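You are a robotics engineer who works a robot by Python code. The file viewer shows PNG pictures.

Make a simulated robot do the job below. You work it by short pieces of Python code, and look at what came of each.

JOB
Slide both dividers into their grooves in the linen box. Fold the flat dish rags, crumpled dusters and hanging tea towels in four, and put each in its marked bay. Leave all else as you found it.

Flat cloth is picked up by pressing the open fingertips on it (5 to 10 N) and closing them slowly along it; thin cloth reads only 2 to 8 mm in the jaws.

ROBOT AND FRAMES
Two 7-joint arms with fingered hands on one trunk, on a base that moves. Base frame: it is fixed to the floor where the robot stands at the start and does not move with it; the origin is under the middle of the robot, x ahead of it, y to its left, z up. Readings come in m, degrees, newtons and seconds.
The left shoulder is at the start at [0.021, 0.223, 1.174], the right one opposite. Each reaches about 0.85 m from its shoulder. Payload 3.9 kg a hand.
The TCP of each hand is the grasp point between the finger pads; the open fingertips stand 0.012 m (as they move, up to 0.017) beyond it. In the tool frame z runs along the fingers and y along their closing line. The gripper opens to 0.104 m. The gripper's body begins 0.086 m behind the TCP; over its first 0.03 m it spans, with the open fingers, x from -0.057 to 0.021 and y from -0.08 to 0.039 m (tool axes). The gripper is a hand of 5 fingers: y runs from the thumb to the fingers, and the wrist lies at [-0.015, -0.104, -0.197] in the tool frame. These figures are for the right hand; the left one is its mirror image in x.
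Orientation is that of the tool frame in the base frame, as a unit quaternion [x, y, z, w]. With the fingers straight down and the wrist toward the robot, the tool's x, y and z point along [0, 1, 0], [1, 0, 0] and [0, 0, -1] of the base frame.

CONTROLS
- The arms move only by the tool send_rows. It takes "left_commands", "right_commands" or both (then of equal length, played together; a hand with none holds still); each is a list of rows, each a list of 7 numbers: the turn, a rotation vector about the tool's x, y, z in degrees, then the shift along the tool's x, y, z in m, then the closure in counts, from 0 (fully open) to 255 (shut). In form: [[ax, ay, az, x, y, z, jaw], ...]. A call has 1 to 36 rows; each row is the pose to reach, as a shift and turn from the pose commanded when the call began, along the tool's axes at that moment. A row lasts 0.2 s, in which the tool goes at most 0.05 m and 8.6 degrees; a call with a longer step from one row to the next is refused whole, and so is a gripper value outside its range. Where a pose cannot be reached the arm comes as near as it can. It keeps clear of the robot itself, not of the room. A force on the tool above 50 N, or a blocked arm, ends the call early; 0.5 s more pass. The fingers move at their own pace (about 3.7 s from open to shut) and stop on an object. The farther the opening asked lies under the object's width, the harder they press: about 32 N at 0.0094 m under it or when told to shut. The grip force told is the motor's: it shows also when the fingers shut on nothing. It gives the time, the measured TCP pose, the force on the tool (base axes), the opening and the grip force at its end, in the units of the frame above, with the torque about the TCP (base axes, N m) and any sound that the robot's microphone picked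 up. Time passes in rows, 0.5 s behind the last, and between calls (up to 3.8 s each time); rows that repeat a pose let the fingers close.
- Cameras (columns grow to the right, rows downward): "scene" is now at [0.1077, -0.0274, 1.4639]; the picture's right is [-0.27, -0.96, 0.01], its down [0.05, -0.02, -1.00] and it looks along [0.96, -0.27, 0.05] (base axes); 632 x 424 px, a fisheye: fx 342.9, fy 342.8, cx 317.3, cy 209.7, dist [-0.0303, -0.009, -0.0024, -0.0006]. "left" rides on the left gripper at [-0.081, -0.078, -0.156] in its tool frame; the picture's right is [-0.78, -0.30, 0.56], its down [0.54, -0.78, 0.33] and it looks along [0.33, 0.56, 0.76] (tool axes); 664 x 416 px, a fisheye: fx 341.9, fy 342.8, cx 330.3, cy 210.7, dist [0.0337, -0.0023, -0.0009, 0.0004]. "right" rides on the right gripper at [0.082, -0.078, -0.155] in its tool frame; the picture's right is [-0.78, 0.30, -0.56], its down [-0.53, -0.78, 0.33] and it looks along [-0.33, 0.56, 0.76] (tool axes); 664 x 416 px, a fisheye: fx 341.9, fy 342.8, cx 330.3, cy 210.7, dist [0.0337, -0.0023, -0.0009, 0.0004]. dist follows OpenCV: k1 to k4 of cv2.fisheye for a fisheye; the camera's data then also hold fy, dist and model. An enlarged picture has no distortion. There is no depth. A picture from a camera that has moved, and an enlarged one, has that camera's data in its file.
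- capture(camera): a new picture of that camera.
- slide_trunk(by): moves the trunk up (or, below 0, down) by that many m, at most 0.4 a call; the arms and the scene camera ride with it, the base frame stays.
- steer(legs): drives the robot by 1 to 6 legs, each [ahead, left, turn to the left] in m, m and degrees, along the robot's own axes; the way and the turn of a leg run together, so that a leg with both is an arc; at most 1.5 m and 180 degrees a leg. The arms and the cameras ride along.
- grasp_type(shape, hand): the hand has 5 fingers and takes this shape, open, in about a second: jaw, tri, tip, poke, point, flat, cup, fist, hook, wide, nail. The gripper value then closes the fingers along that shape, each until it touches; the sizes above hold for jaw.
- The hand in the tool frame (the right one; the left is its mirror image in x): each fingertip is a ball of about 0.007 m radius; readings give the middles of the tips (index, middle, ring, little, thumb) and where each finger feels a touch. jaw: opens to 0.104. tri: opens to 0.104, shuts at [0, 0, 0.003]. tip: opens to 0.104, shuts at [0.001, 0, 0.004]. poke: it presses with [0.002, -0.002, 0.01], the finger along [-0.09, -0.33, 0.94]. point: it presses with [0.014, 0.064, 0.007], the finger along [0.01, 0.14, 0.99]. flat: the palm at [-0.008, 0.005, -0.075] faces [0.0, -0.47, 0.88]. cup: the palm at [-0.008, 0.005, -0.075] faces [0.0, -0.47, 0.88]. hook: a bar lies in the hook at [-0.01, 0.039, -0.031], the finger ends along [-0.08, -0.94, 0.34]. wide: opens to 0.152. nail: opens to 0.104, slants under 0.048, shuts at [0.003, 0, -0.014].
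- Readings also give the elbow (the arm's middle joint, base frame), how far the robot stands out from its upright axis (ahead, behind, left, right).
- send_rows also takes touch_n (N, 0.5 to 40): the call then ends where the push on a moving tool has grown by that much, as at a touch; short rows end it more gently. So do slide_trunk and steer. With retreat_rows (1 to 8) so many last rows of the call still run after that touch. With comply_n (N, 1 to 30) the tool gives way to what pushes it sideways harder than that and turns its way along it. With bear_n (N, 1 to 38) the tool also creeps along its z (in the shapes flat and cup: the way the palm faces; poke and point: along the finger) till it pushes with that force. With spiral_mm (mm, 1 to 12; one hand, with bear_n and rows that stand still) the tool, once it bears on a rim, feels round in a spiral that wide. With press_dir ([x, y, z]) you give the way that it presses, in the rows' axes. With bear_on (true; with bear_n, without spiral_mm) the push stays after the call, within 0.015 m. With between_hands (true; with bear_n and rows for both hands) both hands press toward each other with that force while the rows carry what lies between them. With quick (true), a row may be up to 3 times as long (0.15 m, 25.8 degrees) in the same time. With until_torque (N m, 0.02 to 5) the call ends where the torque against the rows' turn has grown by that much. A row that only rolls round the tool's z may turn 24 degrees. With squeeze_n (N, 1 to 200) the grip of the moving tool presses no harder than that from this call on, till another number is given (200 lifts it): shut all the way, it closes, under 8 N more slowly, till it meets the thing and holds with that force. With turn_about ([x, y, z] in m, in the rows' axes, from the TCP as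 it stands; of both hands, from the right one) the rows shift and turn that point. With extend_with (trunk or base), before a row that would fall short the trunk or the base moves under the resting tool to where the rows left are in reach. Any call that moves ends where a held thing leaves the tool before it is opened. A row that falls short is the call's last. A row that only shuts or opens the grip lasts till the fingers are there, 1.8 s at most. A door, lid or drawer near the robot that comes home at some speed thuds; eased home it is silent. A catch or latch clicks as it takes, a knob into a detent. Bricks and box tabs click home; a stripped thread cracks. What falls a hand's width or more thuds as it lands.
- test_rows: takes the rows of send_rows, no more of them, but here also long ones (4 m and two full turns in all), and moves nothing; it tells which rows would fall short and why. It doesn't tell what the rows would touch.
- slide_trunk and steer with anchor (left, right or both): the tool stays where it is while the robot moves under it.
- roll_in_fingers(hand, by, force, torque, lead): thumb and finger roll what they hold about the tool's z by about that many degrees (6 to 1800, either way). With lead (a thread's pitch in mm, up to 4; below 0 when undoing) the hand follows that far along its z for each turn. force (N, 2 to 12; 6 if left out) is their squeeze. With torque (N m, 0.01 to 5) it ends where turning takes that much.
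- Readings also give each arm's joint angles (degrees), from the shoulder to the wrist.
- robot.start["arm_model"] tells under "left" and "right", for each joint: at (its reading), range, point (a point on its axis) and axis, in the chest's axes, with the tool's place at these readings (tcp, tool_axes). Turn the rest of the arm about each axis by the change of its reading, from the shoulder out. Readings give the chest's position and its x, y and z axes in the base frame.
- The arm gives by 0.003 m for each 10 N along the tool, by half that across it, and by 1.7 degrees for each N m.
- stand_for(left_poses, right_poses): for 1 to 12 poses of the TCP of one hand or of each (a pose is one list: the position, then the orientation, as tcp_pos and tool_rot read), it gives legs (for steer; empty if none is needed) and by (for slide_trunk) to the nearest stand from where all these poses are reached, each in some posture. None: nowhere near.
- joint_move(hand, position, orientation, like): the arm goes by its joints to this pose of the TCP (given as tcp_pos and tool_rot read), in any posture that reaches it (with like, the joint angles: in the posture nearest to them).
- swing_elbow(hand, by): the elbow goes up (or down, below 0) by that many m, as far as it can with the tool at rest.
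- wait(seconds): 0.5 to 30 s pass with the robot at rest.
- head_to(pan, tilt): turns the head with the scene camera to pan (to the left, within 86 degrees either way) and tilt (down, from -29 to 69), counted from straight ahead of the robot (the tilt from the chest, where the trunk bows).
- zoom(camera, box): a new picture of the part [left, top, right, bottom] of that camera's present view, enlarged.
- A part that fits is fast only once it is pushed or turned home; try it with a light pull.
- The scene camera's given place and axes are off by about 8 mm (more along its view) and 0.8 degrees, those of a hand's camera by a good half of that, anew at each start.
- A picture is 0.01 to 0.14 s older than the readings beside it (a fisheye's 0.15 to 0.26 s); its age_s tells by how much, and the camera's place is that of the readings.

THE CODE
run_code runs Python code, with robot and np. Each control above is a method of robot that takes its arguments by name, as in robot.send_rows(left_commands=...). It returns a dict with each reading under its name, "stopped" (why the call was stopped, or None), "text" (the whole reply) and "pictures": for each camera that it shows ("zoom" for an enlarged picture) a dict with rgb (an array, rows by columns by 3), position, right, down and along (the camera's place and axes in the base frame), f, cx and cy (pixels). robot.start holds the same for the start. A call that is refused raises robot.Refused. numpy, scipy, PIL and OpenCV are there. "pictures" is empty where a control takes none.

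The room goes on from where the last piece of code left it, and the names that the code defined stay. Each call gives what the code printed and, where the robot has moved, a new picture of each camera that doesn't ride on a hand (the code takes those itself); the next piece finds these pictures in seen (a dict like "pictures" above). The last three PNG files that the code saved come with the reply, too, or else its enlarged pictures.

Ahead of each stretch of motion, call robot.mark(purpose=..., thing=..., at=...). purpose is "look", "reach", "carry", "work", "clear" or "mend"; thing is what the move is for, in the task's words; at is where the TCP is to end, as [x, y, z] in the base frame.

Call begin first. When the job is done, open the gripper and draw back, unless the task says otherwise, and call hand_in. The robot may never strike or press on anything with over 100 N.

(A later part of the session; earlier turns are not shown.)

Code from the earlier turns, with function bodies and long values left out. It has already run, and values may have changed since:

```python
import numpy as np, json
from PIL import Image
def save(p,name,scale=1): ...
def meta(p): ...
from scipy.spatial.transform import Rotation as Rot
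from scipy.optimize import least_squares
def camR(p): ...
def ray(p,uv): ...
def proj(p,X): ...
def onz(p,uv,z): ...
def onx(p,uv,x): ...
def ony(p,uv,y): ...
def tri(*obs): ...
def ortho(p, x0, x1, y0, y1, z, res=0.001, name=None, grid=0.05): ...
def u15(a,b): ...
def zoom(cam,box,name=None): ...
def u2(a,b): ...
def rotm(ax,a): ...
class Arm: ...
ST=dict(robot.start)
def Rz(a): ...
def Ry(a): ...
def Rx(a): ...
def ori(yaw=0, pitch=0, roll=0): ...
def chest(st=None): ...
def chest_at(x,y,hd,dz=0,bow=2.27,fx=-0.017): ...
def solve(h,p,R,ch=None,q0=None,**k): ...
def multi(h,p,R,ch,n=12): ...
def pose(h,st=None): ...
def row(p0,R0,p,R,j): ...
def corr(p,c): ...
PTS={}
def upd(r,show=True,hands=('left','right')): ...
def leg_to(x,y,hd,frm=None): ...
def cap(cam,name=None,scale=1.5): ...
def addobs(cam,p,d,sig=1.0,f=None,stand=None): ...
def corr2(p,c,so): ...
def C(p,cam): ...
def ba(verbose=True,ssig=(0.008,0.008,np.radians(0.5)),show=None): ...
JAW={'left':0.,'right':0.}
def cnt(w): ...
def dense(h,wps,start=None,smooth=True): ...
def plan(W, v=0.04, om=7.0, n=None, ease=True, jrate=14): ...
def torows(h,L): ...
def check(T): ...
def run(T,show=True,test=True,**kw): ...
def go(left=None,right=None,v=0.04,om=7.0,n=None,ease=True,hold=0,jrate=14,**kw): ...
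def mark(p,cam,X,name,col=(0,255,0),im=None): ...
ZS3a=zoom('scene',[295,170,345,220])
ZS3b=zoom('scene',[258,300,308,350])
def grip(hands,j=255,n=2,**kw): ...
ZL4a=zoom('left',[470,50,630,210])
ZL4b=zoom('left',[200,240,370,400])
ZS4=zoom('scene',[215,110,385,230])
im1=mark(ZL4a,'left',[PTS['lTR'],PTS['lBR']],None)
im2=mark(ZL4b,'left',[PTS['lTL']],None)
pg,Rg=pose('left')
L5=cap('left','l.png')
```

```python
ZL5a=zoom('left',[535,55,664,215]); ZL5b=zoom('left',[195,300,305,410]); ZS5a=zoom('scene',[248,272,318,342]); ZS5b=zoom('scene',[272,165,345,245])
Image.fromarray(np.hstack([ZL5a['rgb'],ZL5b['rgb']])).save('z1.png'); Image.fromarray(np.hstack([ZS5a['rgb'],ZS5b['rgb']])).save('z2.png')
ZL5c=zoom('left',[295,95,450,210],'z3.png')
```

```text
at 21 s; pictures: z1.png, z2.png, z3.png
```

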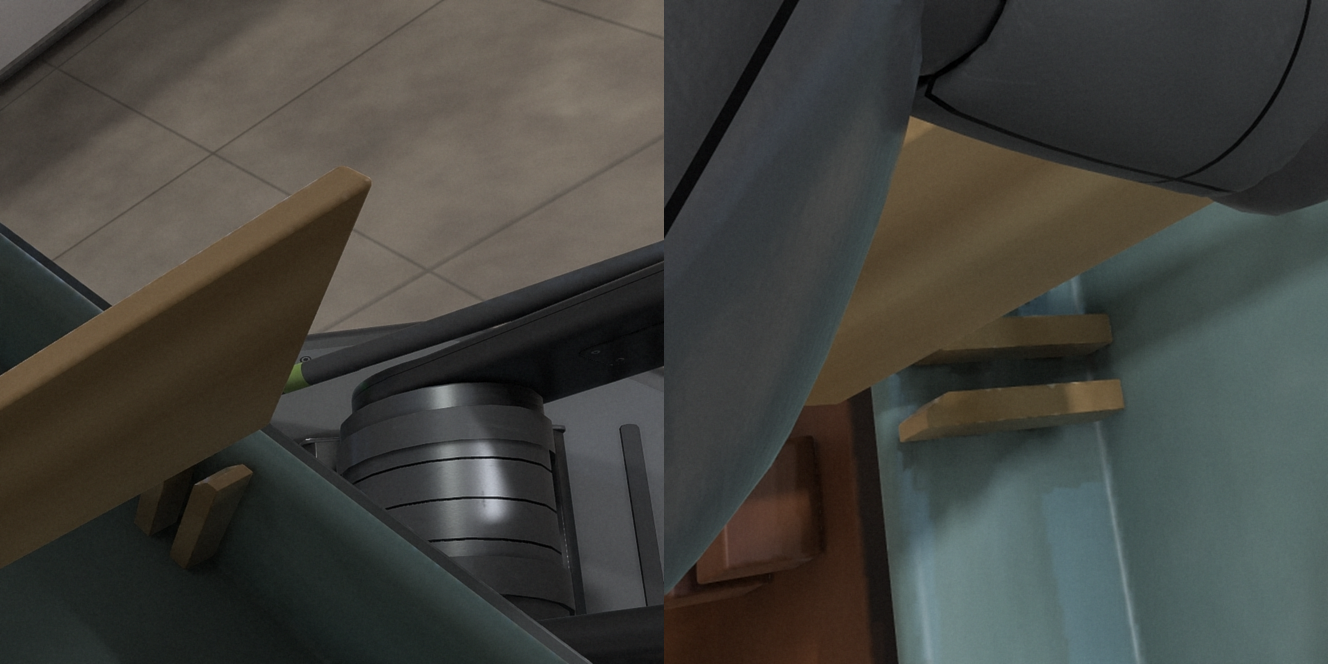

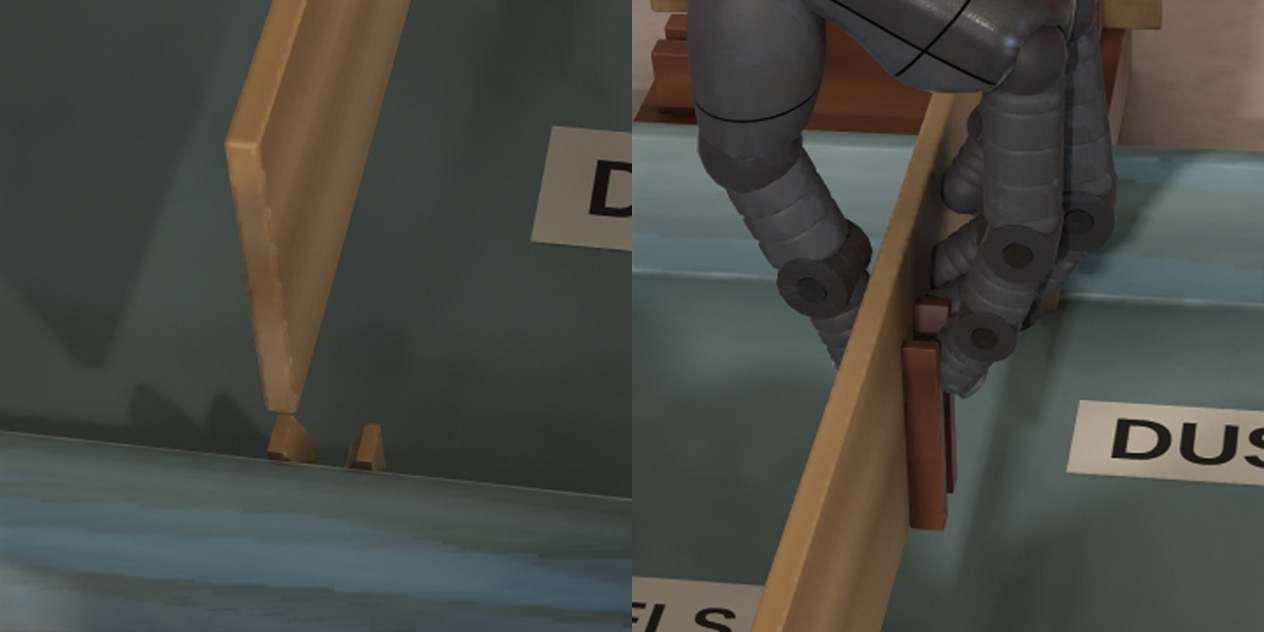

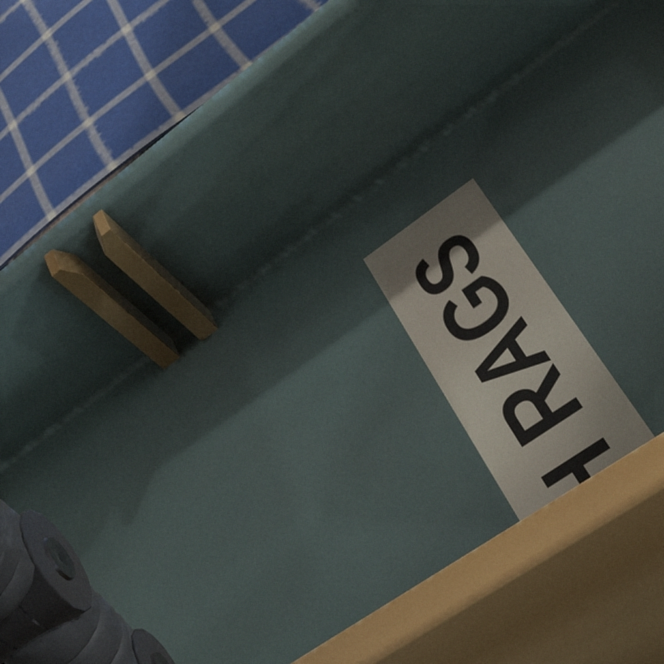

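```python
addobs('left',ZL5c,dict(rFR=(363,259),rNR=(474,179)),2)
addobs('left',L5,dict(tFR=(587,548),tNR=(638,525)),0.7,u15)
addobs('left',ZL5b,dict(g1=(460,408),g2=(456,380),g3=(446,342),g4=(443,313)),3)
addobs('scene',ZS3a,dict(g1=(282,375),g2=(300,376),g3=(325,377),g4=(342,378),dFL=(366,469),dNL=(353,541)),3)
addobs('left',ZL5a,dict(g5=(217,493),lNT=(372,181),lNB=(271,424)),3)
addobs('scene',ZS3b,dict(g5=(273,284),rNL=(529,108)),3)
addobs('scene',ZS5a,dict(lNT=(227,147),lNB=(268,411),rFL=(553,126),rNL=(531,241),g5=(279,414)),3)
ba(show='dglrt')
NB=PTS['lNB']; o,d=ray(C(ZL5b,'left'),(173,403))
for zz in (NB[2]-0.003,NB[2],NB[2]+0.003):
    X=onz(C(ZL5b,'left'),(173,403),zz); print(X,np.linalg.norm(X-NB))
print('bottom edge',[onz(C(ZL5b,'left'),(545,197),NB[2]),onz(C(ZL5a,'left'),(0,566),NB[2])])
print('top edge scene',[onz(C(ZS5b,'scene'),uv,PTS['lNT'][2]) for uv in [(120,630),(301,93)]],[onz(C(ZS5a,'scene'),uv,PTS['lNT'][2]) for uv in [(227,147),(260,149),(273,0)]])
print('near ribs',[onz(C(ZS3b,'scene'),uv,PTS['g5'][2]) for uv in [(273,284),(264,320),(379,294),(368,336)]],onz(C(ZL5a,'left'),(253,474),PTS['g5'][2]))
```

```text
scene [ 0.12 -0.38  0.14] [ -3.8  -6.5 -10.2] sd [0.08 0.11 0.06] [1.3 1.3 0.9]
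left [ 0.21 -0.17  0.31] [-1.8 -1.5 -8.2] sd [0.05 0.08 0.09] [0.5 0.5 0.9]
right [-0.06 -0.13 -0.12] [ 2.9  2.1 -6.6] sd [0.16 0.18 0.14] [2.3 2.3 2.1]
stand 0 [ 0.7505 -1.5661] -0.15942629485175722 [0.9059 1.5978 0.0801]
dFL [0.8491 0.6365 0.973 ] [0.7 0.5 1.3]
dFR [0.85   0.4865 0.9727] [1.5 0.8 2.1]
dNL [0.8157 0.6362 0.973 ] [0.6 0.5 1.3]
dNR [0.8171 0.4866 0.9713] [1.3 0.8 2. ]
g1 [0.8939 0.6684 0.974 ] [2.3 0.7 2.5]
g2 [0.8939 0.6628 0.9738] [2.3 0.7 2.5]
g3 [0.8947 0.6548 0.9738] [2.2 0.7 2.4]
g4 [0.8932 0.6492 0.9748] [2.2 0.8 2.3]
g5 [0.5501 0.6676 1.0257] [0.7 0.7 1.3]
lBR [0.9765 0.5425 0.9964] [1.  0.7 1.5]
lNB [0.5397 0.6649 1.0423] [0.7 0.7 1.2]
lNT [0.5397 0.6635 1.113 ] [0.7 0.7 1.1]
lTL [0.9754 0.8995 1.0678] [0.9 1.1 1.4]
lTR [0.9765 0.5427 1.0672] [0.9 0.7 1.4]
rFL [0.6683 0.636  0.974 ] [1.  0.7 1.7]
rFR [0.6693 0.4855 0.9726] [0.6 0.8 1.2]
rNL [0.635  0.6355 0.9739] [0.8 0.7 1.6]
rNR [0.6356 0.4856 0.9722] [0.6 0.8 1.2]
tFR [0.7586 0.7049 0.9732] [0.5 0.5 1.2]
tNR [0.7259 0.7041 0.9727] [0.6 0.6 1.5]
rms 0.6080842698589395 []
[0.9019 0.6607 1.0393] 0.3622263984089201
[0.8982 0.6618 1.0423] 0.35852079323935804
[0.8945 0.6629 1.0453] 0.3548432291064191
bottom edge [array([0.8057, 0.6616, 1.0423]), array([0.5989, 0.6636, 1.0423])]
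top edge scene [array([0.5993, 0.6637, 1.113 ]), array([0.7898, 0.6629, 1.113 ])] [array([0.5396, 0.6637, 1.113 ]), array([0.5398, 0.6584, 1.113 ]), array([0.572 , 0.6642, 1.113 ])]
near ribs [array([0.5499, 0.6678, 1.0257]), array([0.5423, 0.6676, 1.0257]), array([0.5501, 0.6478, 1.0257]), array([0.5413, 0.648 , 1.0257])] [0.5422 0.6677 1.0257]
at 21 s; pictures: none, as the robot has not moved
```

```python
p,R=pose('left')
piv=np.array([0.7188,0.6607,1.0423]); dR=Rz(0.66)@Rx(-1.0)
p1=piv+dR@(p-piv)+[0.0033,-0.0024,-0.008]; R1=dR@R
print(p1)
r=go(left=[(p1,R1),(p1+[0,0,-0.02],R1),(p1+[0,0,-0.066],R1)],v=0.005,om=0.7,ease=False,touch_n=7)
print(ST['left_fingertips'])
L6=cap('left','l.png'); ZS6=zoom('scene',[230,150,420,350],'z1.png')
```

```text
[0.7262 0.6556 1.081 ]
t 24.8 stopped: stopped in row 16 (left hand): the force on the tool changed by as much as was asked; the commanded pose now lies on the row's line, as far along as the tool got base [0.2022, 0.5537, -36.8] chest [0.1853, 0.5652, 1.1746]
  left [0.726  0.6557 1.0191] ypr [-88.7   0.8  -0.4] F [-0.4, -0.1, 0.9] M [0.01, 0.02, 0.0] w 0.0039 g 32.4 q [122.9, 95.7, -110.5, 110.4, 113.7, -70.2, -38.2] el [0.542, 0.985, 1.161]
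  | left_touch: [[-0.0054, 0.0084, 0.004], [0.0073, 0.006, 0.0027], [0.0278, 0.0013, -0.0018], [0.0428, 0.0019, -0.012], [-0.0003, -0.0057, 0.0023]]
  | left joints allow a turn about the tool's z of: [150.0, -180.0]
  | stopped in row 16 (left hand): the force on the tool changed by as much as was asked; the commanded pose now lies on the row's line, as far along as the tool got
[[-0.0052, 0.0102, 0.0035], [0.0113, 0.0066, 0.003], [0.0278, 0.005, -0.0008], [0.0431, 0.0053, -0.0123], [0.0005, -0.0099, 0.0026]]
at 25 s; pictures: scene, l.png, z1.png
```

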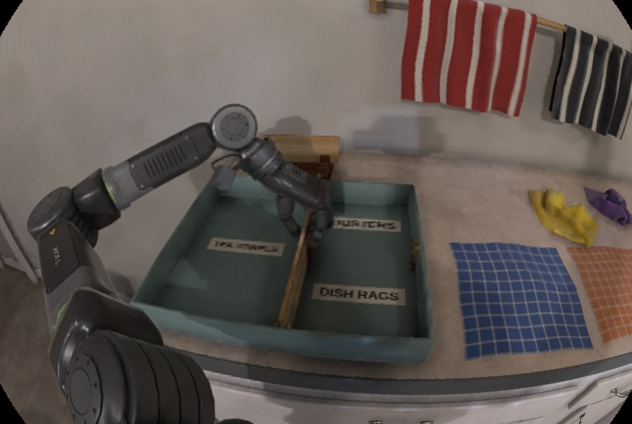

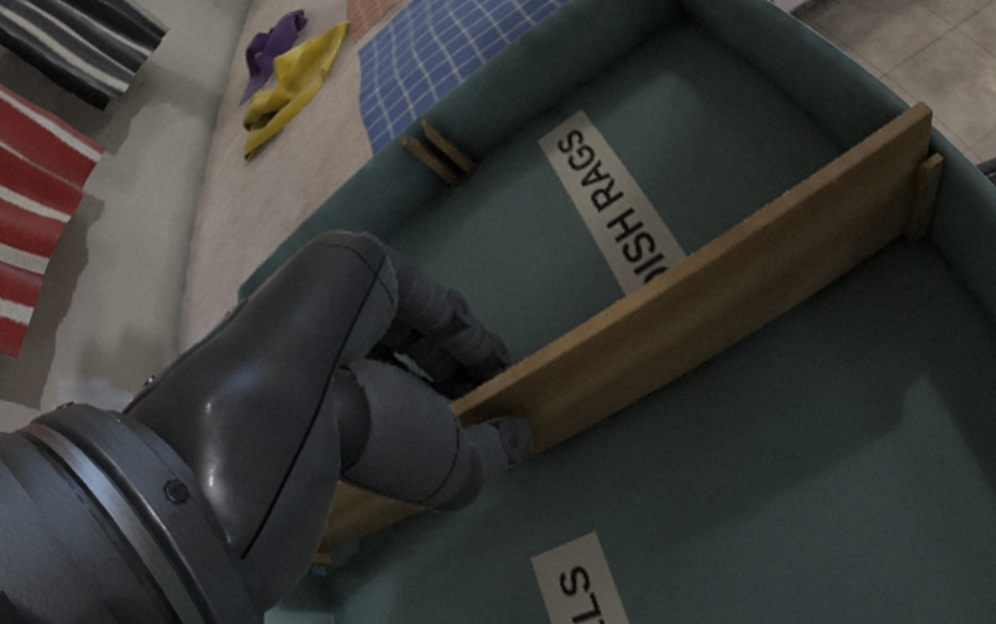

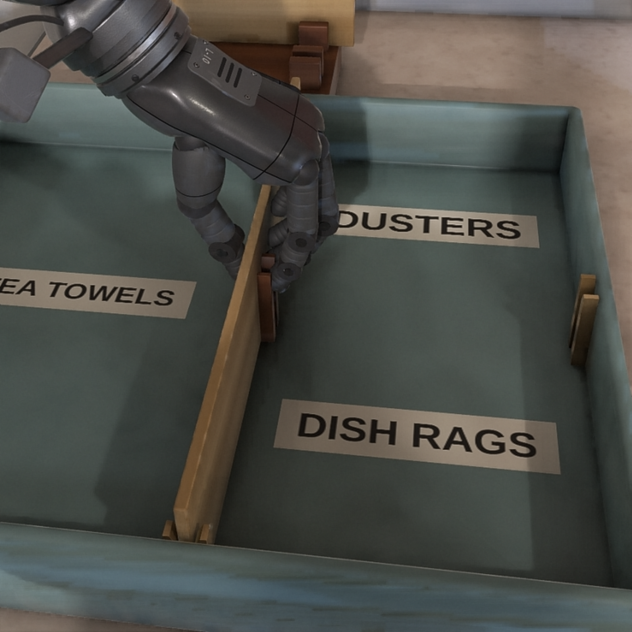

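```python
print(PTS['sTL'],PTS['sTR'])
robot.mark(purpose="clear", thing="long divider", at=[0.726,0.656,1.09])
p,R=pose('left')
T=plan({'left':[(p+[0,0,0.06],R,cnt(0.036))]},v=0.03)
JAW['left']=cnt(0.032); T=plan({'left':[(p+[0,0,0.055],R,cnt(0.036)),([0.80,0.675,1.125],ori(-68)),([0.96,0.712,1.135],ori(-15)),([1.034,0.721,1.10],ori(0.2),cnt(0.032))]})
T['left']=[(p,R,cnt(0.032))]+T['left']
robot.mark(purpose="reach", thing="short divider", at=[1.038,0.721,1.045])
r=run(T)
L7=cap('left','l.png'); ZS7=zoom('scene',[250,120,420,350],'z1.png')
```

```text
[1.0351 0.8135 1.0674] [1.0361 0.6287 1.0675]
t 30.6 stopped: None base [0.2022, 0.5537, -36.8] chest [0.1868, 0.5645, 1.1738]
  left [1.0343 0.7201 1.0996] ypr [-0.2  0.2  0. ] F [0.3, 0.0, -0.1] M [0.0, 0.04, -0.02] w 0.0323 g 0.1 q [116.5, 60.3, -107.5, 48.8, 80.8, -66.7, 26.0] el [0.649, 0.838, 1.241]
  | left joints allow a turn about the tool's z of: [40.0, -50.0]
at 31 s; pictures: scene, l.png, z1.png
```

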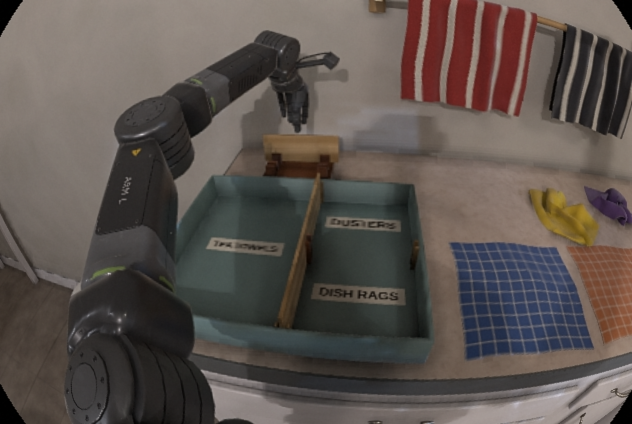

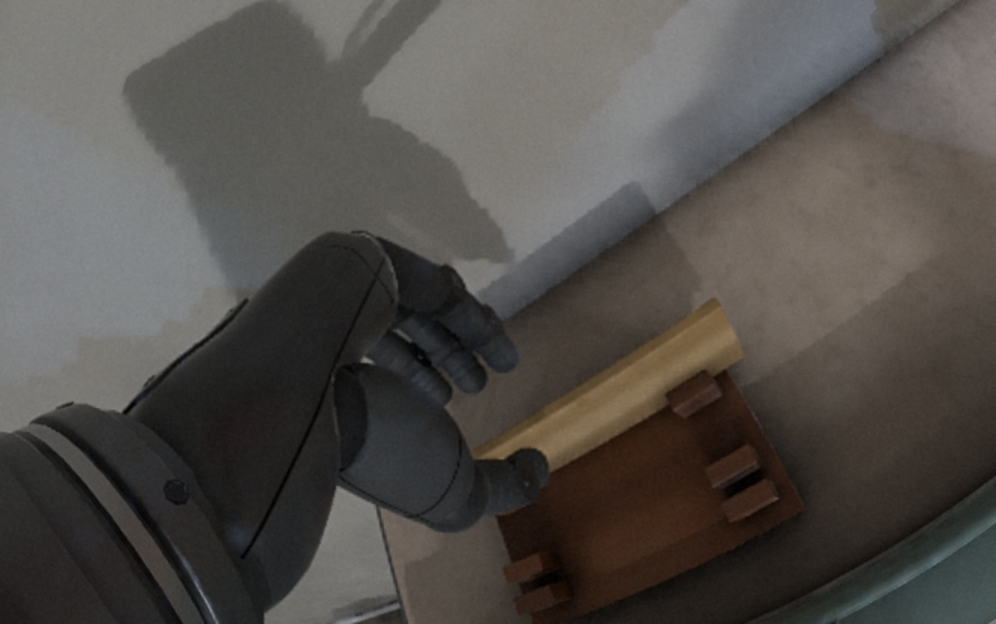

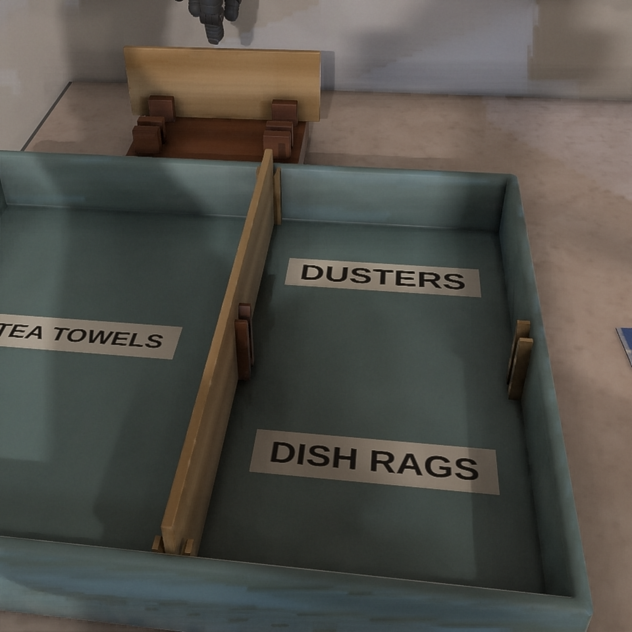

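```python
ZL7=zoom('left',[430,180,520,270]); ZS7a=zoom('scene',[285,222,335,272]); ZS7b=zoom('scene',[295,165,345,215]); ZS7c=zoom('scene',[390,230,440,280])
im=mark(ZL7,'left',[PTS['sTR']],None)
Image.fromarray(np.hstack([im[:632,:632],ZS7b['rgb']])).save('z1.png'); Image.fromarray(np.hstack([ZS7a['rgb'],ZS7c['rgb']])).save('z2.png')
```

```text
at 31 s; pictures: z1.png, z2.png
```

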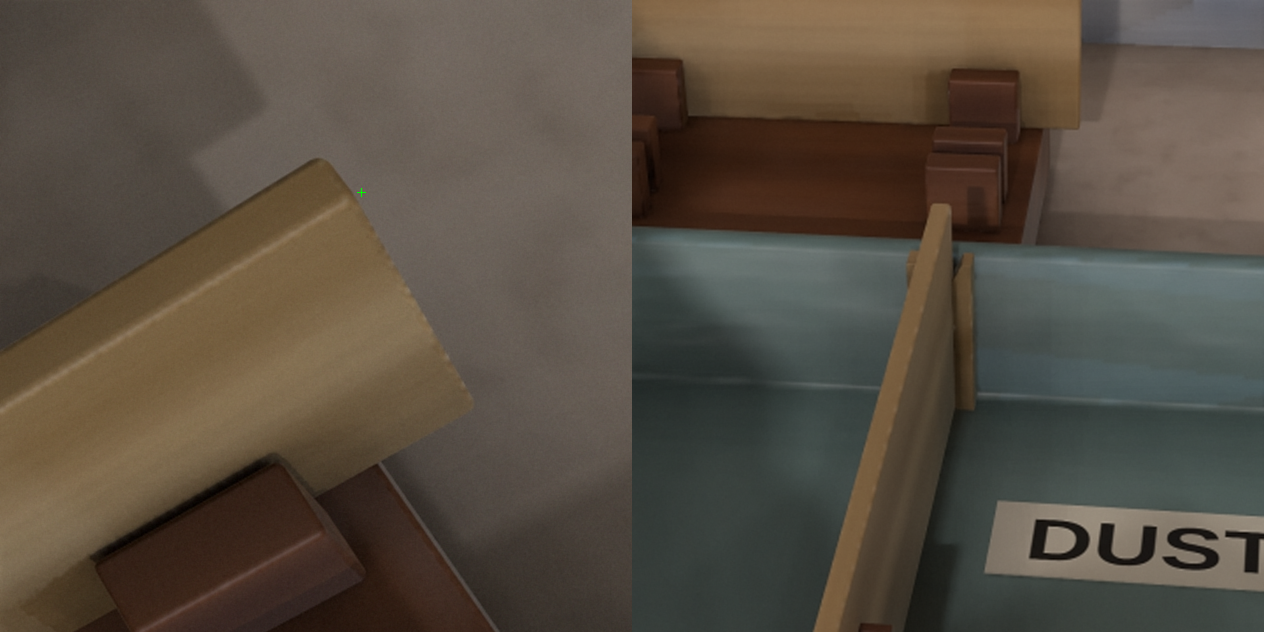

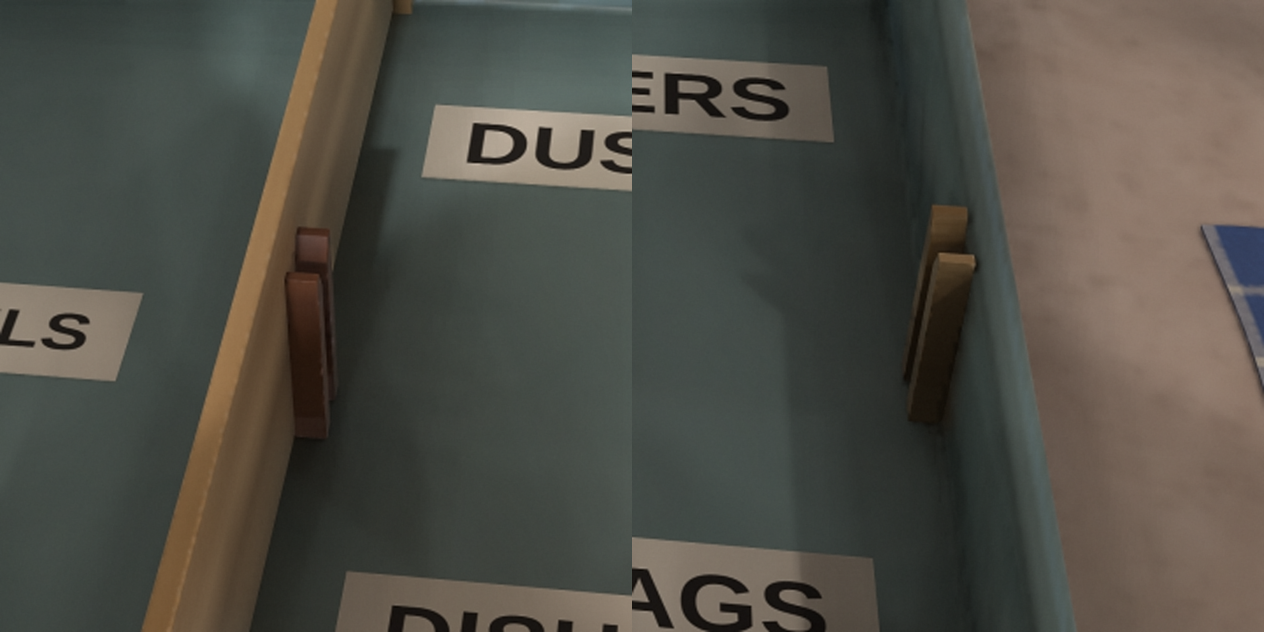

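```python
sc=C(ZS7a,'scene'); sc2=C(ZS7c,'scene')
print('mid ribs top',[onz(sc,uv,1.0257) for uv in [(297,228),(329,229),(286,280),(319,281)]],'foot',[onz(sc,uv,0.9728) for uv in [(294,437),(328,438)]])
print('right ribs top',[onz(sc2,uv,1.0257) for uv in [(301,206),(335,207),(306,266),(343,267)]],'foot',[onz(sc2,uv,0.9728) for uv in [(277,421),(308,422)]])
print('long top',[onz(sc,uv,1.0435) for uv in [(228,280),(250,285)]])
print('short',onz(C(ZL7,'left'),(355,195),1.0674),onz(C(ZL7,'left'),(321,156),1.0674))
robot.mark(purpose="reach", thing="short divider", at=[1.038,0.7215,1.046])
r=go(left=[([1.038,0.7215,1.07],ori(0.1),cnt(0.03)),([1.038,0.7215,1.046],ori(0.1),cnt(0.026))],v=0.025)
r=grip(['left'],255,1)
print(ST['left_fingertips'])
```

```text
mid ribs top [array([0.7313, 0.6553, 1.0257]), array([0.7317, 0.6474, 1.0257]), array([0.7123, 0.6548, 1.0257]), array([0.7128, 0.6469, 1.0257])] foot [array([0.7119, 0.6556, 0.9728]), array([0.7125, 0.647 , 0.9728])]
right ribs top [array([0.7329, 0.4739, 1.0257]), array([0.7334, 0.4661, 1.0257]), array([0.7123, 0.4746, 1.0257]), array([0.7128, 0.4663, 1.0257])] foot [array([0.7139, 0.474 , 0.9728]), array([0.7144, 0.4666, 0.9728])]
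long top [array([0.6916, 0.6637, 1.0435]), array([0.6904, 0.6584, 1.0435])]
short [1.0362 0.6293 1.0674] [1.0413 0.6296 1.0674]
t 31.9 stopped: None base [0.2022, 0.5537, -36.8] chest [0.1866, 0.5647, 1.1745]
  left [1.0377 0.7222 1.046 ] ypr [ 0.4 -0.   0. ] F [0.6, -0.2, -0.1] M [0.04, 0.08, 0.0] w 0.0271 g 0.0 q [112.3, 62.2, -111.2, 51.5, 81.9, -60.0, 29.5] el [0.649, 0.845, 1.225]
  | left joints allow a turn about the tool's z of: [40.0, -60.0]
t 33.9 stopped: None base [0.2022, 0.5537, -36.8] chest [0.1869, 0.5649, 1.1744]
  left [1.0381 0.7225 1.0456] ypr [0.2 0.  0.2] F [0.9, 0.8, -0.1] M [0.05, 0.0, -0.18] w 0.002 g 32.5 q [112.2, 62.1, -111.1, 51.4, 82.0, -59.9, 29.1] el [0.649, 0.845, 1.225]
  | left_mean force: [0.61, -0.03, 0.24]
  | left_touch: [[-0.0075, 0.0009, 0.0027], [0.0063, -0.0003, 0.004], [0.0267, -0.0002, 0.0001], [0.0419, -0.0025, -0.0116], [-0.0016, -0.0048, 0.0018]]
  | right_mean force: [0.02, -0.14, -0.08]
  | left joints allow a turn about the tool's z of: [40.0, -60.0]
[[-0.0068, 0.0054, 0.003], [0.0055, 0.0052, 0.0041], [0.0274, 0.0038, -0.0003], [0.0423, 0.0027, -0.0118], [-0.0011, -0.0098, 0.0019]]
at 34 s; pictures: scene
```

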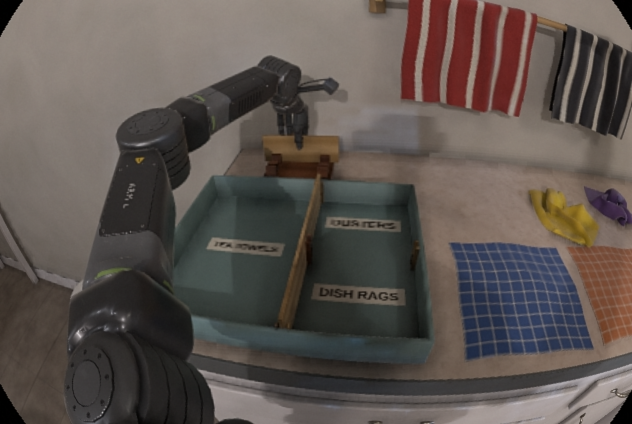

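```python
robot.mark(purpose="carry", thing="short divider", at=[0.7225,0.562,1.022])
pg,Rg=pose('left')
r=go(left=[(pg+[0,0,0.04],Rg),(pg+[-0.02,-0.008,0.078],Rg),([0.86,0.62,1.128],ori(0.2)),([0.7235,0.562,1.101],ori(0.2))],v=0.035)
print(ST['left_fingertips'])
L8=cap('left','l.png'); ZS8=zoom('scene',[270,170,440,340],'z1.png')
```

```text
t 37.9 stopped: None base [0.2022, 0.5537, -36.8] chest [0.1856, 0.5643, 1.1747]
  left [0.7236 0.5602 1.1022] ypr [ 0.4 -0.2 -0.2] F [0.2, -0.2, -0.5] M [0.02, 0.01, -0.01] w 0.0 g 32.2 q [129.8, 65.6, -107.2, 124.5, 75.2, -97.6, 90.6] el [0.625, 0.875, 1.262]
  | left_touch: [[-0.0073, 0.0039, 0.0038], [0.0112, -0.0011, 0.0029], [0.0261, -0.0026, -0.0009], -, [0.0006, -0.0041, 0.0017]]
  | left joints allow a turn about the tool's z of: [240.0, -100.0]
[[-0.0068, 0.0082, 0.004], [0.0136, 0.0045, 0.0034], [0.027, 0.002, -0.0001], [0.0418, 0.0017, -0.013], [-0.0012, -0.0076, 0.0019]]
at 38 s; pictures: scene, l.png, z1.png
```

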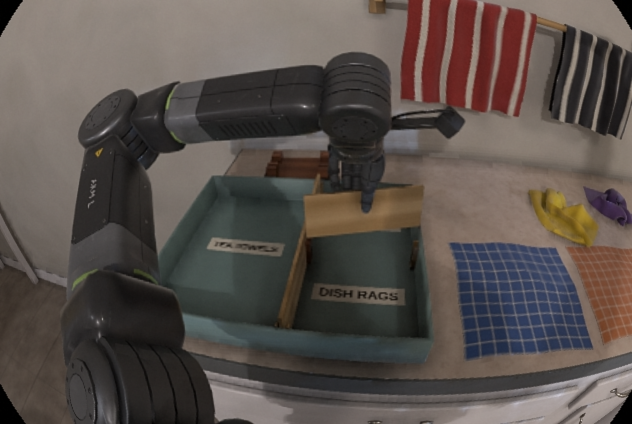

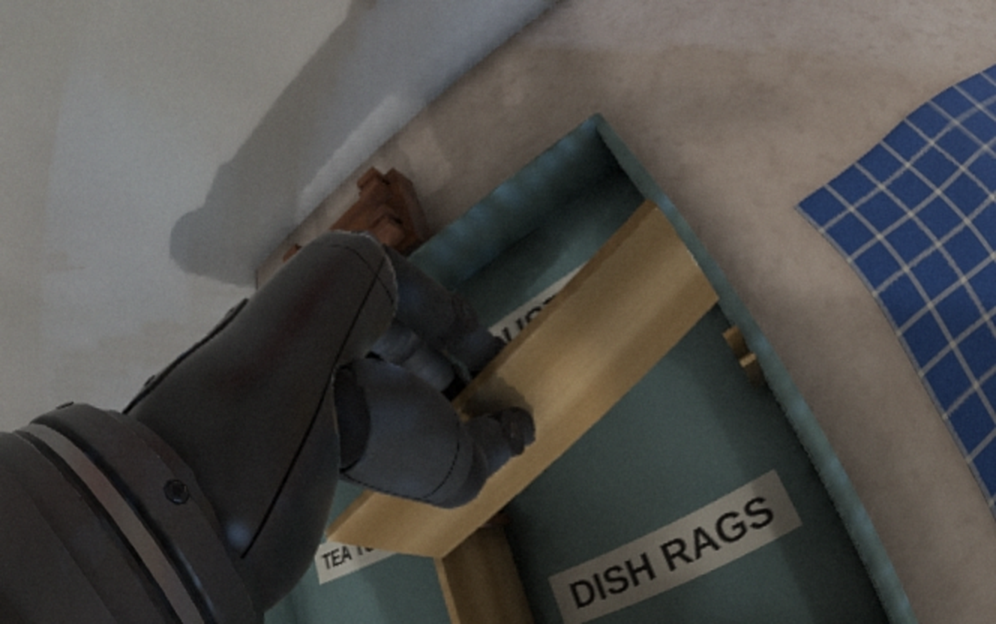

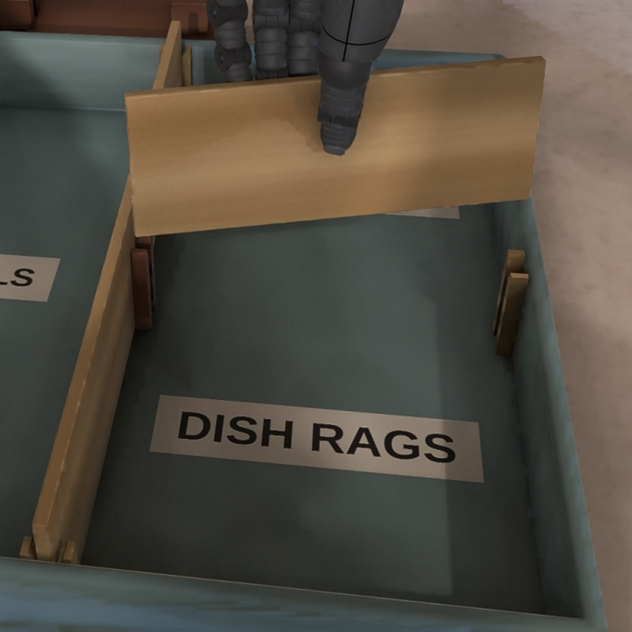

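```python
ZL8a=zoom('left',[400,120,540,270]); ZL8b=zoom('left',[205,290,365,416])
Image.fromarray(np.hstack([ZL8a['rgb'],ZL8b['rgb']])).save('z1.png')
ZS8a=zoom('scene',[285,190,365,270]); ZS8b=zoom('scene',[370,178,450,258])
Image.fromarray(np.hstack([ZS8a['rgb'],ZS8b['rgb']])).save('z2.png')
```

```text
at 38 s; pictures: z1.png, z2.png
```

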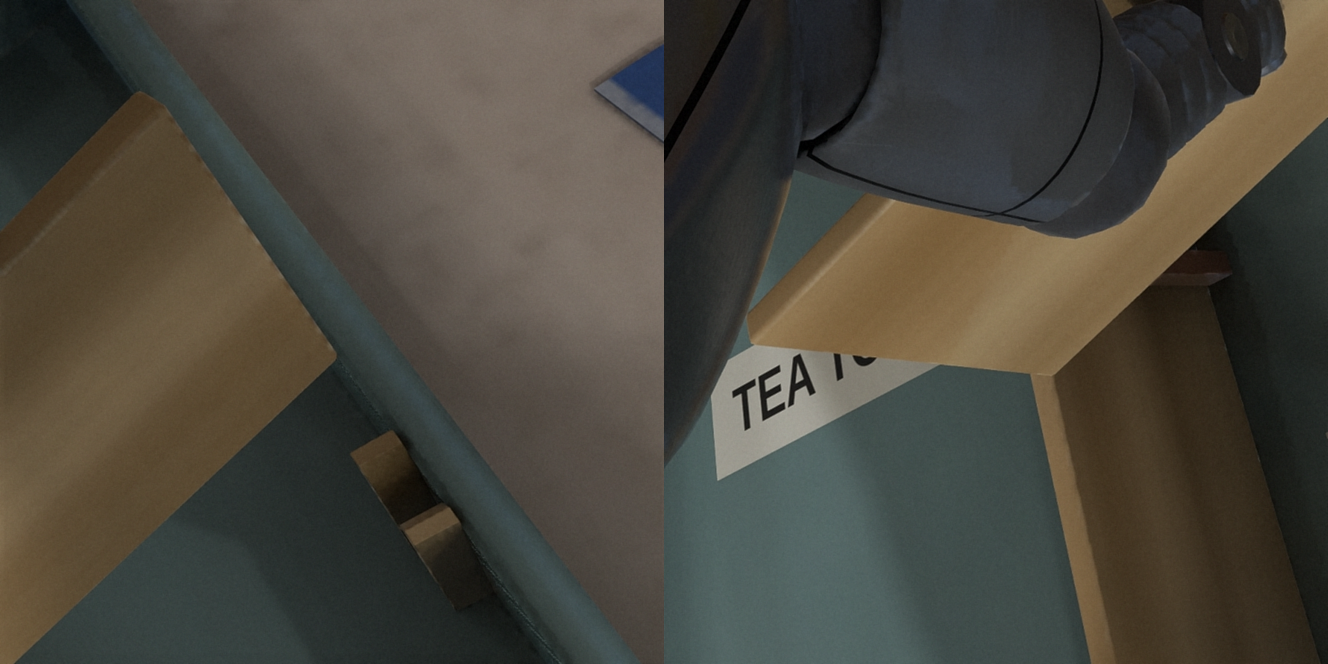

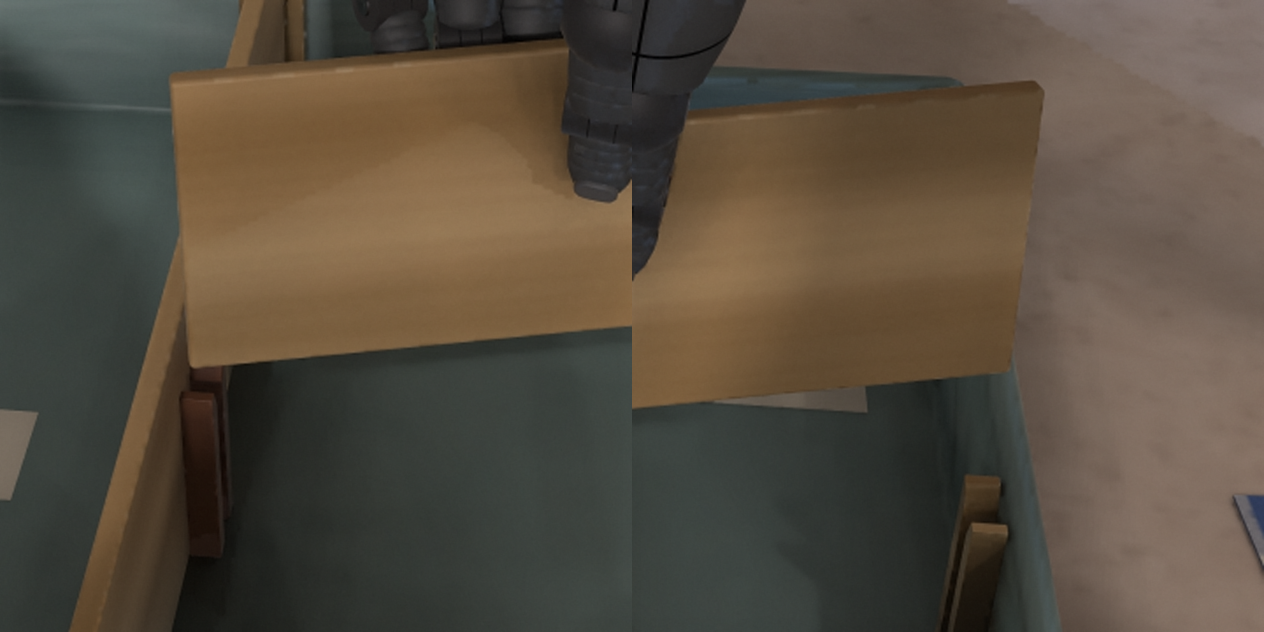

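```python
la,lb,sa,sb=C(ZL8a,'left'),C(ZL8b,'left'),C(ZS8a,'scene'),C(ZS8b,'scene')
cor=dict(TR=[(la,(167,106)),(sb,(412,91))],BR=[(la,(338,358)),(sb,(378,371))],TL=[(lb,(88,344)),(sa,(171,82))],BL=[(lb,(389,376)),(sa,(191,368))])
for k,o in cor.items(): print(k,tri(*o))
print('rib near top',tri((la,(404,533)),(sb,(339,537))),tri((la,(455,513)),(sb,(375,537))),'far',tri((la,(351,454)),(sb,(334,476))),tri((la,(392,430)),(sb,(368,477))))
def fitboard(cor,L=0.185,Hh=0.0707,t=0.0053):
    M=dict(TR=[-t/2,-L/2,Hh],BR=[-t/2,-L/2,0],TL=[-t/2,L/2,Hh],BL=[-t/2,L/2,0])
    def res(x):
        R=Rot.from_rotvec(x[3:6]).as_matrix()
        return np.concatenate([proj(p,R@(np.array(M[k])*[1,x[6],1])+x[:3])[0]-uv for k,o in cor.items() for p,uv in o])
    o=least_squares(res,np.r_[0.72,0.56,1.05,0,0,0,1.0],x_scale=0.01); print(o.x[:3],np.degrees(o.x[3:6]),o.x[6]*L,o.fun.round(1)); return o.x[:3],Rot.from_rotvec(o.x[3:6]).as_matrix()
pb,Rb=fitboard(cor)
print('mid ribs top',[onz(sa,uv,1.0257) for uv in [(182,399),(215,400)]],onz(lb,(567,274),0.9728))
```

```text
TR (array([0.7449, 0.47  , 1.126 ]), [0.0002, 0.0002])
BR (array([0.7361, 0.468 , 1.0557]), [0.0001, 0.0001])
TL (array([0.7003, 0.6489, 1.1252]), [0.0011, 0.0011])
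BL (array([0.6908, 0.6468, 1.0545]), [0.0006, 0.0006])
rib near top (array([0.7172, 0.474 , 1.0209]), [0.0006, 0.0006]) (array([0.7157, 0.466 , 1.023 ]), [0.0002, 0.0002]) far (array([0.7322, 0.4742, 1.0264]), [0.0002, 0.0002]) (array([0.7322, 0.4665, 1.0267]), [0.0002, 0.0002])
[0.7162 0.5577 1.0545] [-0.9352  7.7272 14.339 ] 0.18457021718374114 [-2.3  0.  -0.2  2.5  1.9 -1.5  0.1  1.6 -5.1 -0.3  2.8  5.9 -3.2 -1.1  3.2  0.8]
mid ribs top [array([0.7124, 0.6545, 1.0257]), array([0.7128, 0.6466, 1.0257])] [0.7117 0.6473 0.9728]
at 38 s; pictures: none, as the robot has not moved
```

```python
p,R=pose('left')
def board_to(pb,Rb,pt,Rt=np.eye(3)):
    dR=Rt@Rb.T; return np.array(pt)+dR@(p-pb),dR@R
w1=board_to(pb,Rb,[0.7222,0.5606,1.049],Rz(0.1)); w2=board_to(pb,Rb,[0.7222,0.5606,1.035],Rz(0.1))
r=go(left=[w1,w2],v=0.012,om=4)
print(ST['left_fingertips'])
ZL9a=zoom('left',[400,120,540,270]); ZL9b=zoom('left',[205,290,365,416])
ZS9a=zoom('scene',[285,195,365,275]); ZS9b=zoom('scene',[370,195,450,275])
p2,R2_=pose('left'); dR=R2_@R.T; pb2=p2+dR@(pb-p); Rb2=dR@Rb
Mb=np.array([[-0.00265,s*0.0923,z] for s in(-1,1) for z in (0,0.0707)]); Xb=Mb@Rb2.T+pb2; print(Xb)
Image.fromarray(np.hstack([mark(ZL9a,'left',Xb,None),mark(ZL9b,'left',Xb,None)])).save('z1.png')
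Image.fromarray(np.hstack([mark(ZS9a,'scene',Xb,None),mark(ZS9b,'scene',Xb,None)])).save('z2.png')
```

```text
t 39.6 stopped: None base [0.2022, 0.5537, -36.8] chest [0.1856, 0.5644, 1.1745]
  left [0.7229 0.5619 1.0835] ypr [-14.    7.4   1.9] F [0.1, -0.2, -0.6] M [0.02, 0.01, 0.01] w 0.0 g 31.8 q [129.7, 71.9, -110.4, 132.8, 64.4, -88.9, 80.8] el [0.614, 0.903, 1.241]
  | left_touch: [[-0.0068, 0.0045, 0.0038], [0.0108, 0.0002, 0.0024], [0.0258, -0.0034, -0.0013], -, [0.0003, -0.0039, 0.0015]]
  | left joints allow a turn about the tool's z of: [240.0, -100.0]
[[-0.0057, 0.007, 0.0042], [0.0127, 0.004, 0.0037], [0.027, 0.002, -0.0001], [0.0418, 0.0017, -0.013], [-0.0013, -0.0086, 0.0018]]
[[0.7193 0.4692 1.0348]
 [0.719  0.4689 1.1055]
 [0.7191 0.6538 1.0356]
 [0.7188 0.6535 1.1063]]
at 40 s; pictures: scene, z1.png, z2.png
```

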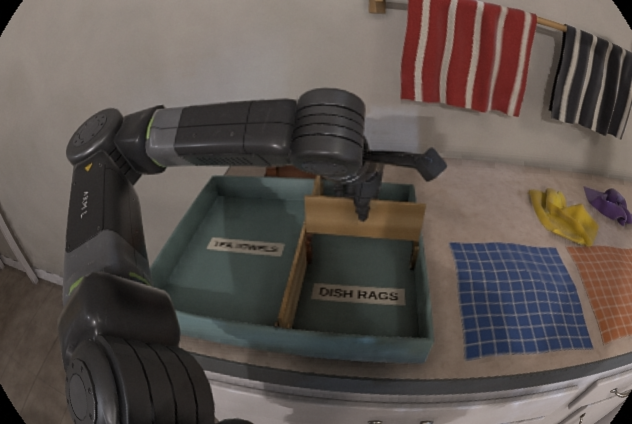

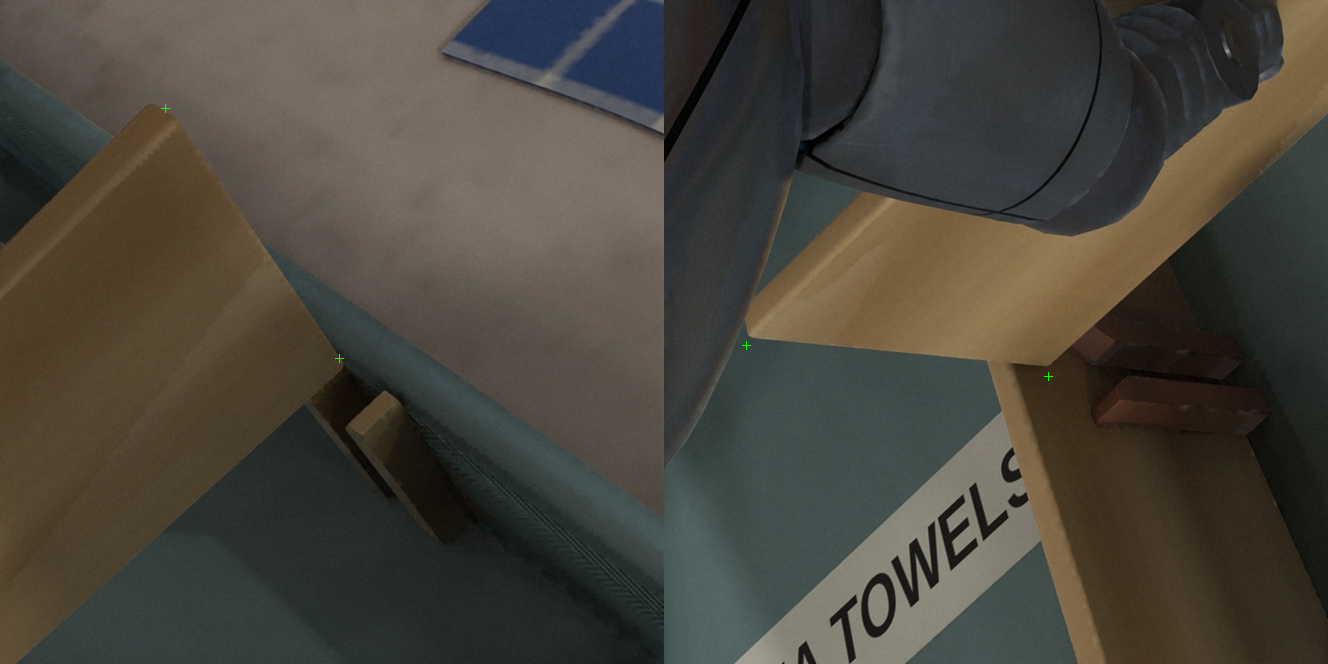

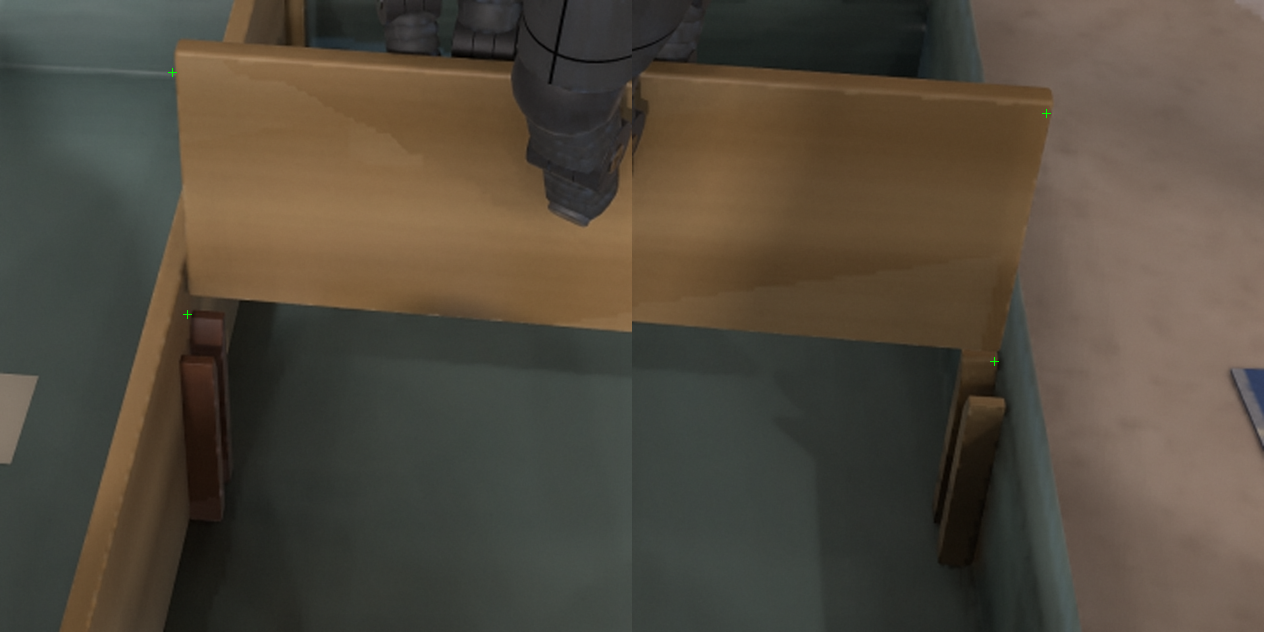

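```python
la,lb,sa,sb=C(ZL9a,'left'),C(ZL9b,'left'),C(ZS9a,'scene'),C(ZS9b,'scene')
cor=dict(TR=[(la,(177,119)),(sb,(421,103))],BR=[(la,(345,368)),(sb,(368,351))],TL=[(lb,(85,335)),(sa,(175,53))],BL=[(lb,(385,367)),(sa,(189,296))])
for k,o in cor.items(): print(k,tri(*o))
pb,Rb=fitboard(cor)
print('right near rib top',tri((la,(355,441)),(sb,(337,411))),tri((la,(401,403)),(sb,(373,412))),'foot',tri((la,(445,546)),(sb,(307,565))))
print('mid near rib top',tri((lb,(431,423)),(sa,(181,362))),'foot',tri((lb,(605,413)),(sa,(223,521))),tri((lb,(586,433)),(sa,(190,519))))
```

```text
TR (array([0.7054, 0.4715, 1.1177]), [0.0006, 0.0006])
BR (array([0.7113, 0.4708, 1.0449]), [0.0006, 0.0006])
TL (array([0.7203, 0.6524, 1.1083]), [0.0019, 0.0019])
BL (array([0.7202, 0.6526, 1.0384]), [0.0016, 0.0016])
[0.7204 0.5606 1.0386] [-0.2304 -1.1205 -1.6495] 0.18207487221534543 [ -4.3  -5.1  -6.4   8.5   2.7  -4.7  -3.1   8.4 -11.4   1.1   2.9   9.6  -4.7  -5.2   7.2   6.3]
right near rib top (array([0.7112, 0.4755, 1.0263]), [0.0011, 0.0011]) (array([0.7102, 0.4673, 1.0276]), [0.0006, 0.0006]) foot (array([0.7104, 0.4751, 0.9761]), [0.0005, 0.0005])
mid near rib top (array([0.7096, 0.6537, 1.0277]), [0.0008, 0.0008]) foot (array([0.7095, 0.646 , 0.9757]), [0.0002, 0.0002]) (array([0.71  , 0.6542, 0.9742]), [0.0009, 0.0009])
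at 40 s; pictures: none, as the robot has not moved
```

```python
print(onz(la,(345,368),1.0355),onz(lb,(385,367),1.0355),onz(la,(401,403),1.0257),onz(lb,(431,423),1.0257))
p,R=pose('left')
dR=Rz(1.5)@Ry(0.6); piv=np.array([0.7215,0.5607,1.036])
p1=piv+dR@(p-piv)+[-0.0003,0,-0.005]; R1=dR@R
r=go(left=[(p1,R1),(p1+[0,0,-0.02],R1),(p1+[0,0,-0.064],R1)],v=0.005,om=0.8,ease=False,touch_n=7)
print(ST['left_fingertips'])
L10=cap('left','l.png'); ZS10=zoom('scene',[270,170,440,340],'z1.png')
```

```text
[0.7168 0.4699 1.0355] [0.7204 0.6531 1.0355] [0.7113 0.4675 1.0257] [0.71   0.6544 1.0257]
t 43.5 stopped: stopped in row 16 (left hand): the force on the tool changed by as much as was asked; the commanded pose now lies on the row's line, as far along as the tool got base [0.2022, 0.5537, -36.8] chest [0.1856, 0.5643, 1.1744]
  left [0.7237 0.5615 1.0229] ypr [-12.4   6.8   1.6] F [0.1, -0.3, 0.5] M [0.02, 0.03, 0.04] w 0.0003 g 31.8 q [120.6, 72.6, -113.6, 134.9, 54.5, -85.5, 87.6] el [0.62, 0.9, 1.221]
  | left_touch: [[-0.0072, 0.0031, 0.0038], [0.0098, 0.0008, 0.0033], [0.0258, -0.0031, 0.0004], -, [0.0004, -0.0035, 0.0025]]
  | left joints allow a turn about the tool's z of: [240.0, -90.0]
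  | stopped in row 16 (left hand): the force on the tool changed by as much as was asked; the commanded pose now lies on the row's line, as far along as the tool got
[[-0.0057, 0.007, 0.0042], [0.0099, 0.0041, 0.0035], [0.027, 0.0014, 0.001], [0.0418, 0.0017, -0.013], [0.0003, -0.0092, 0.0019]]
at 44 s; pictures: scene, l.png, z1.png
```

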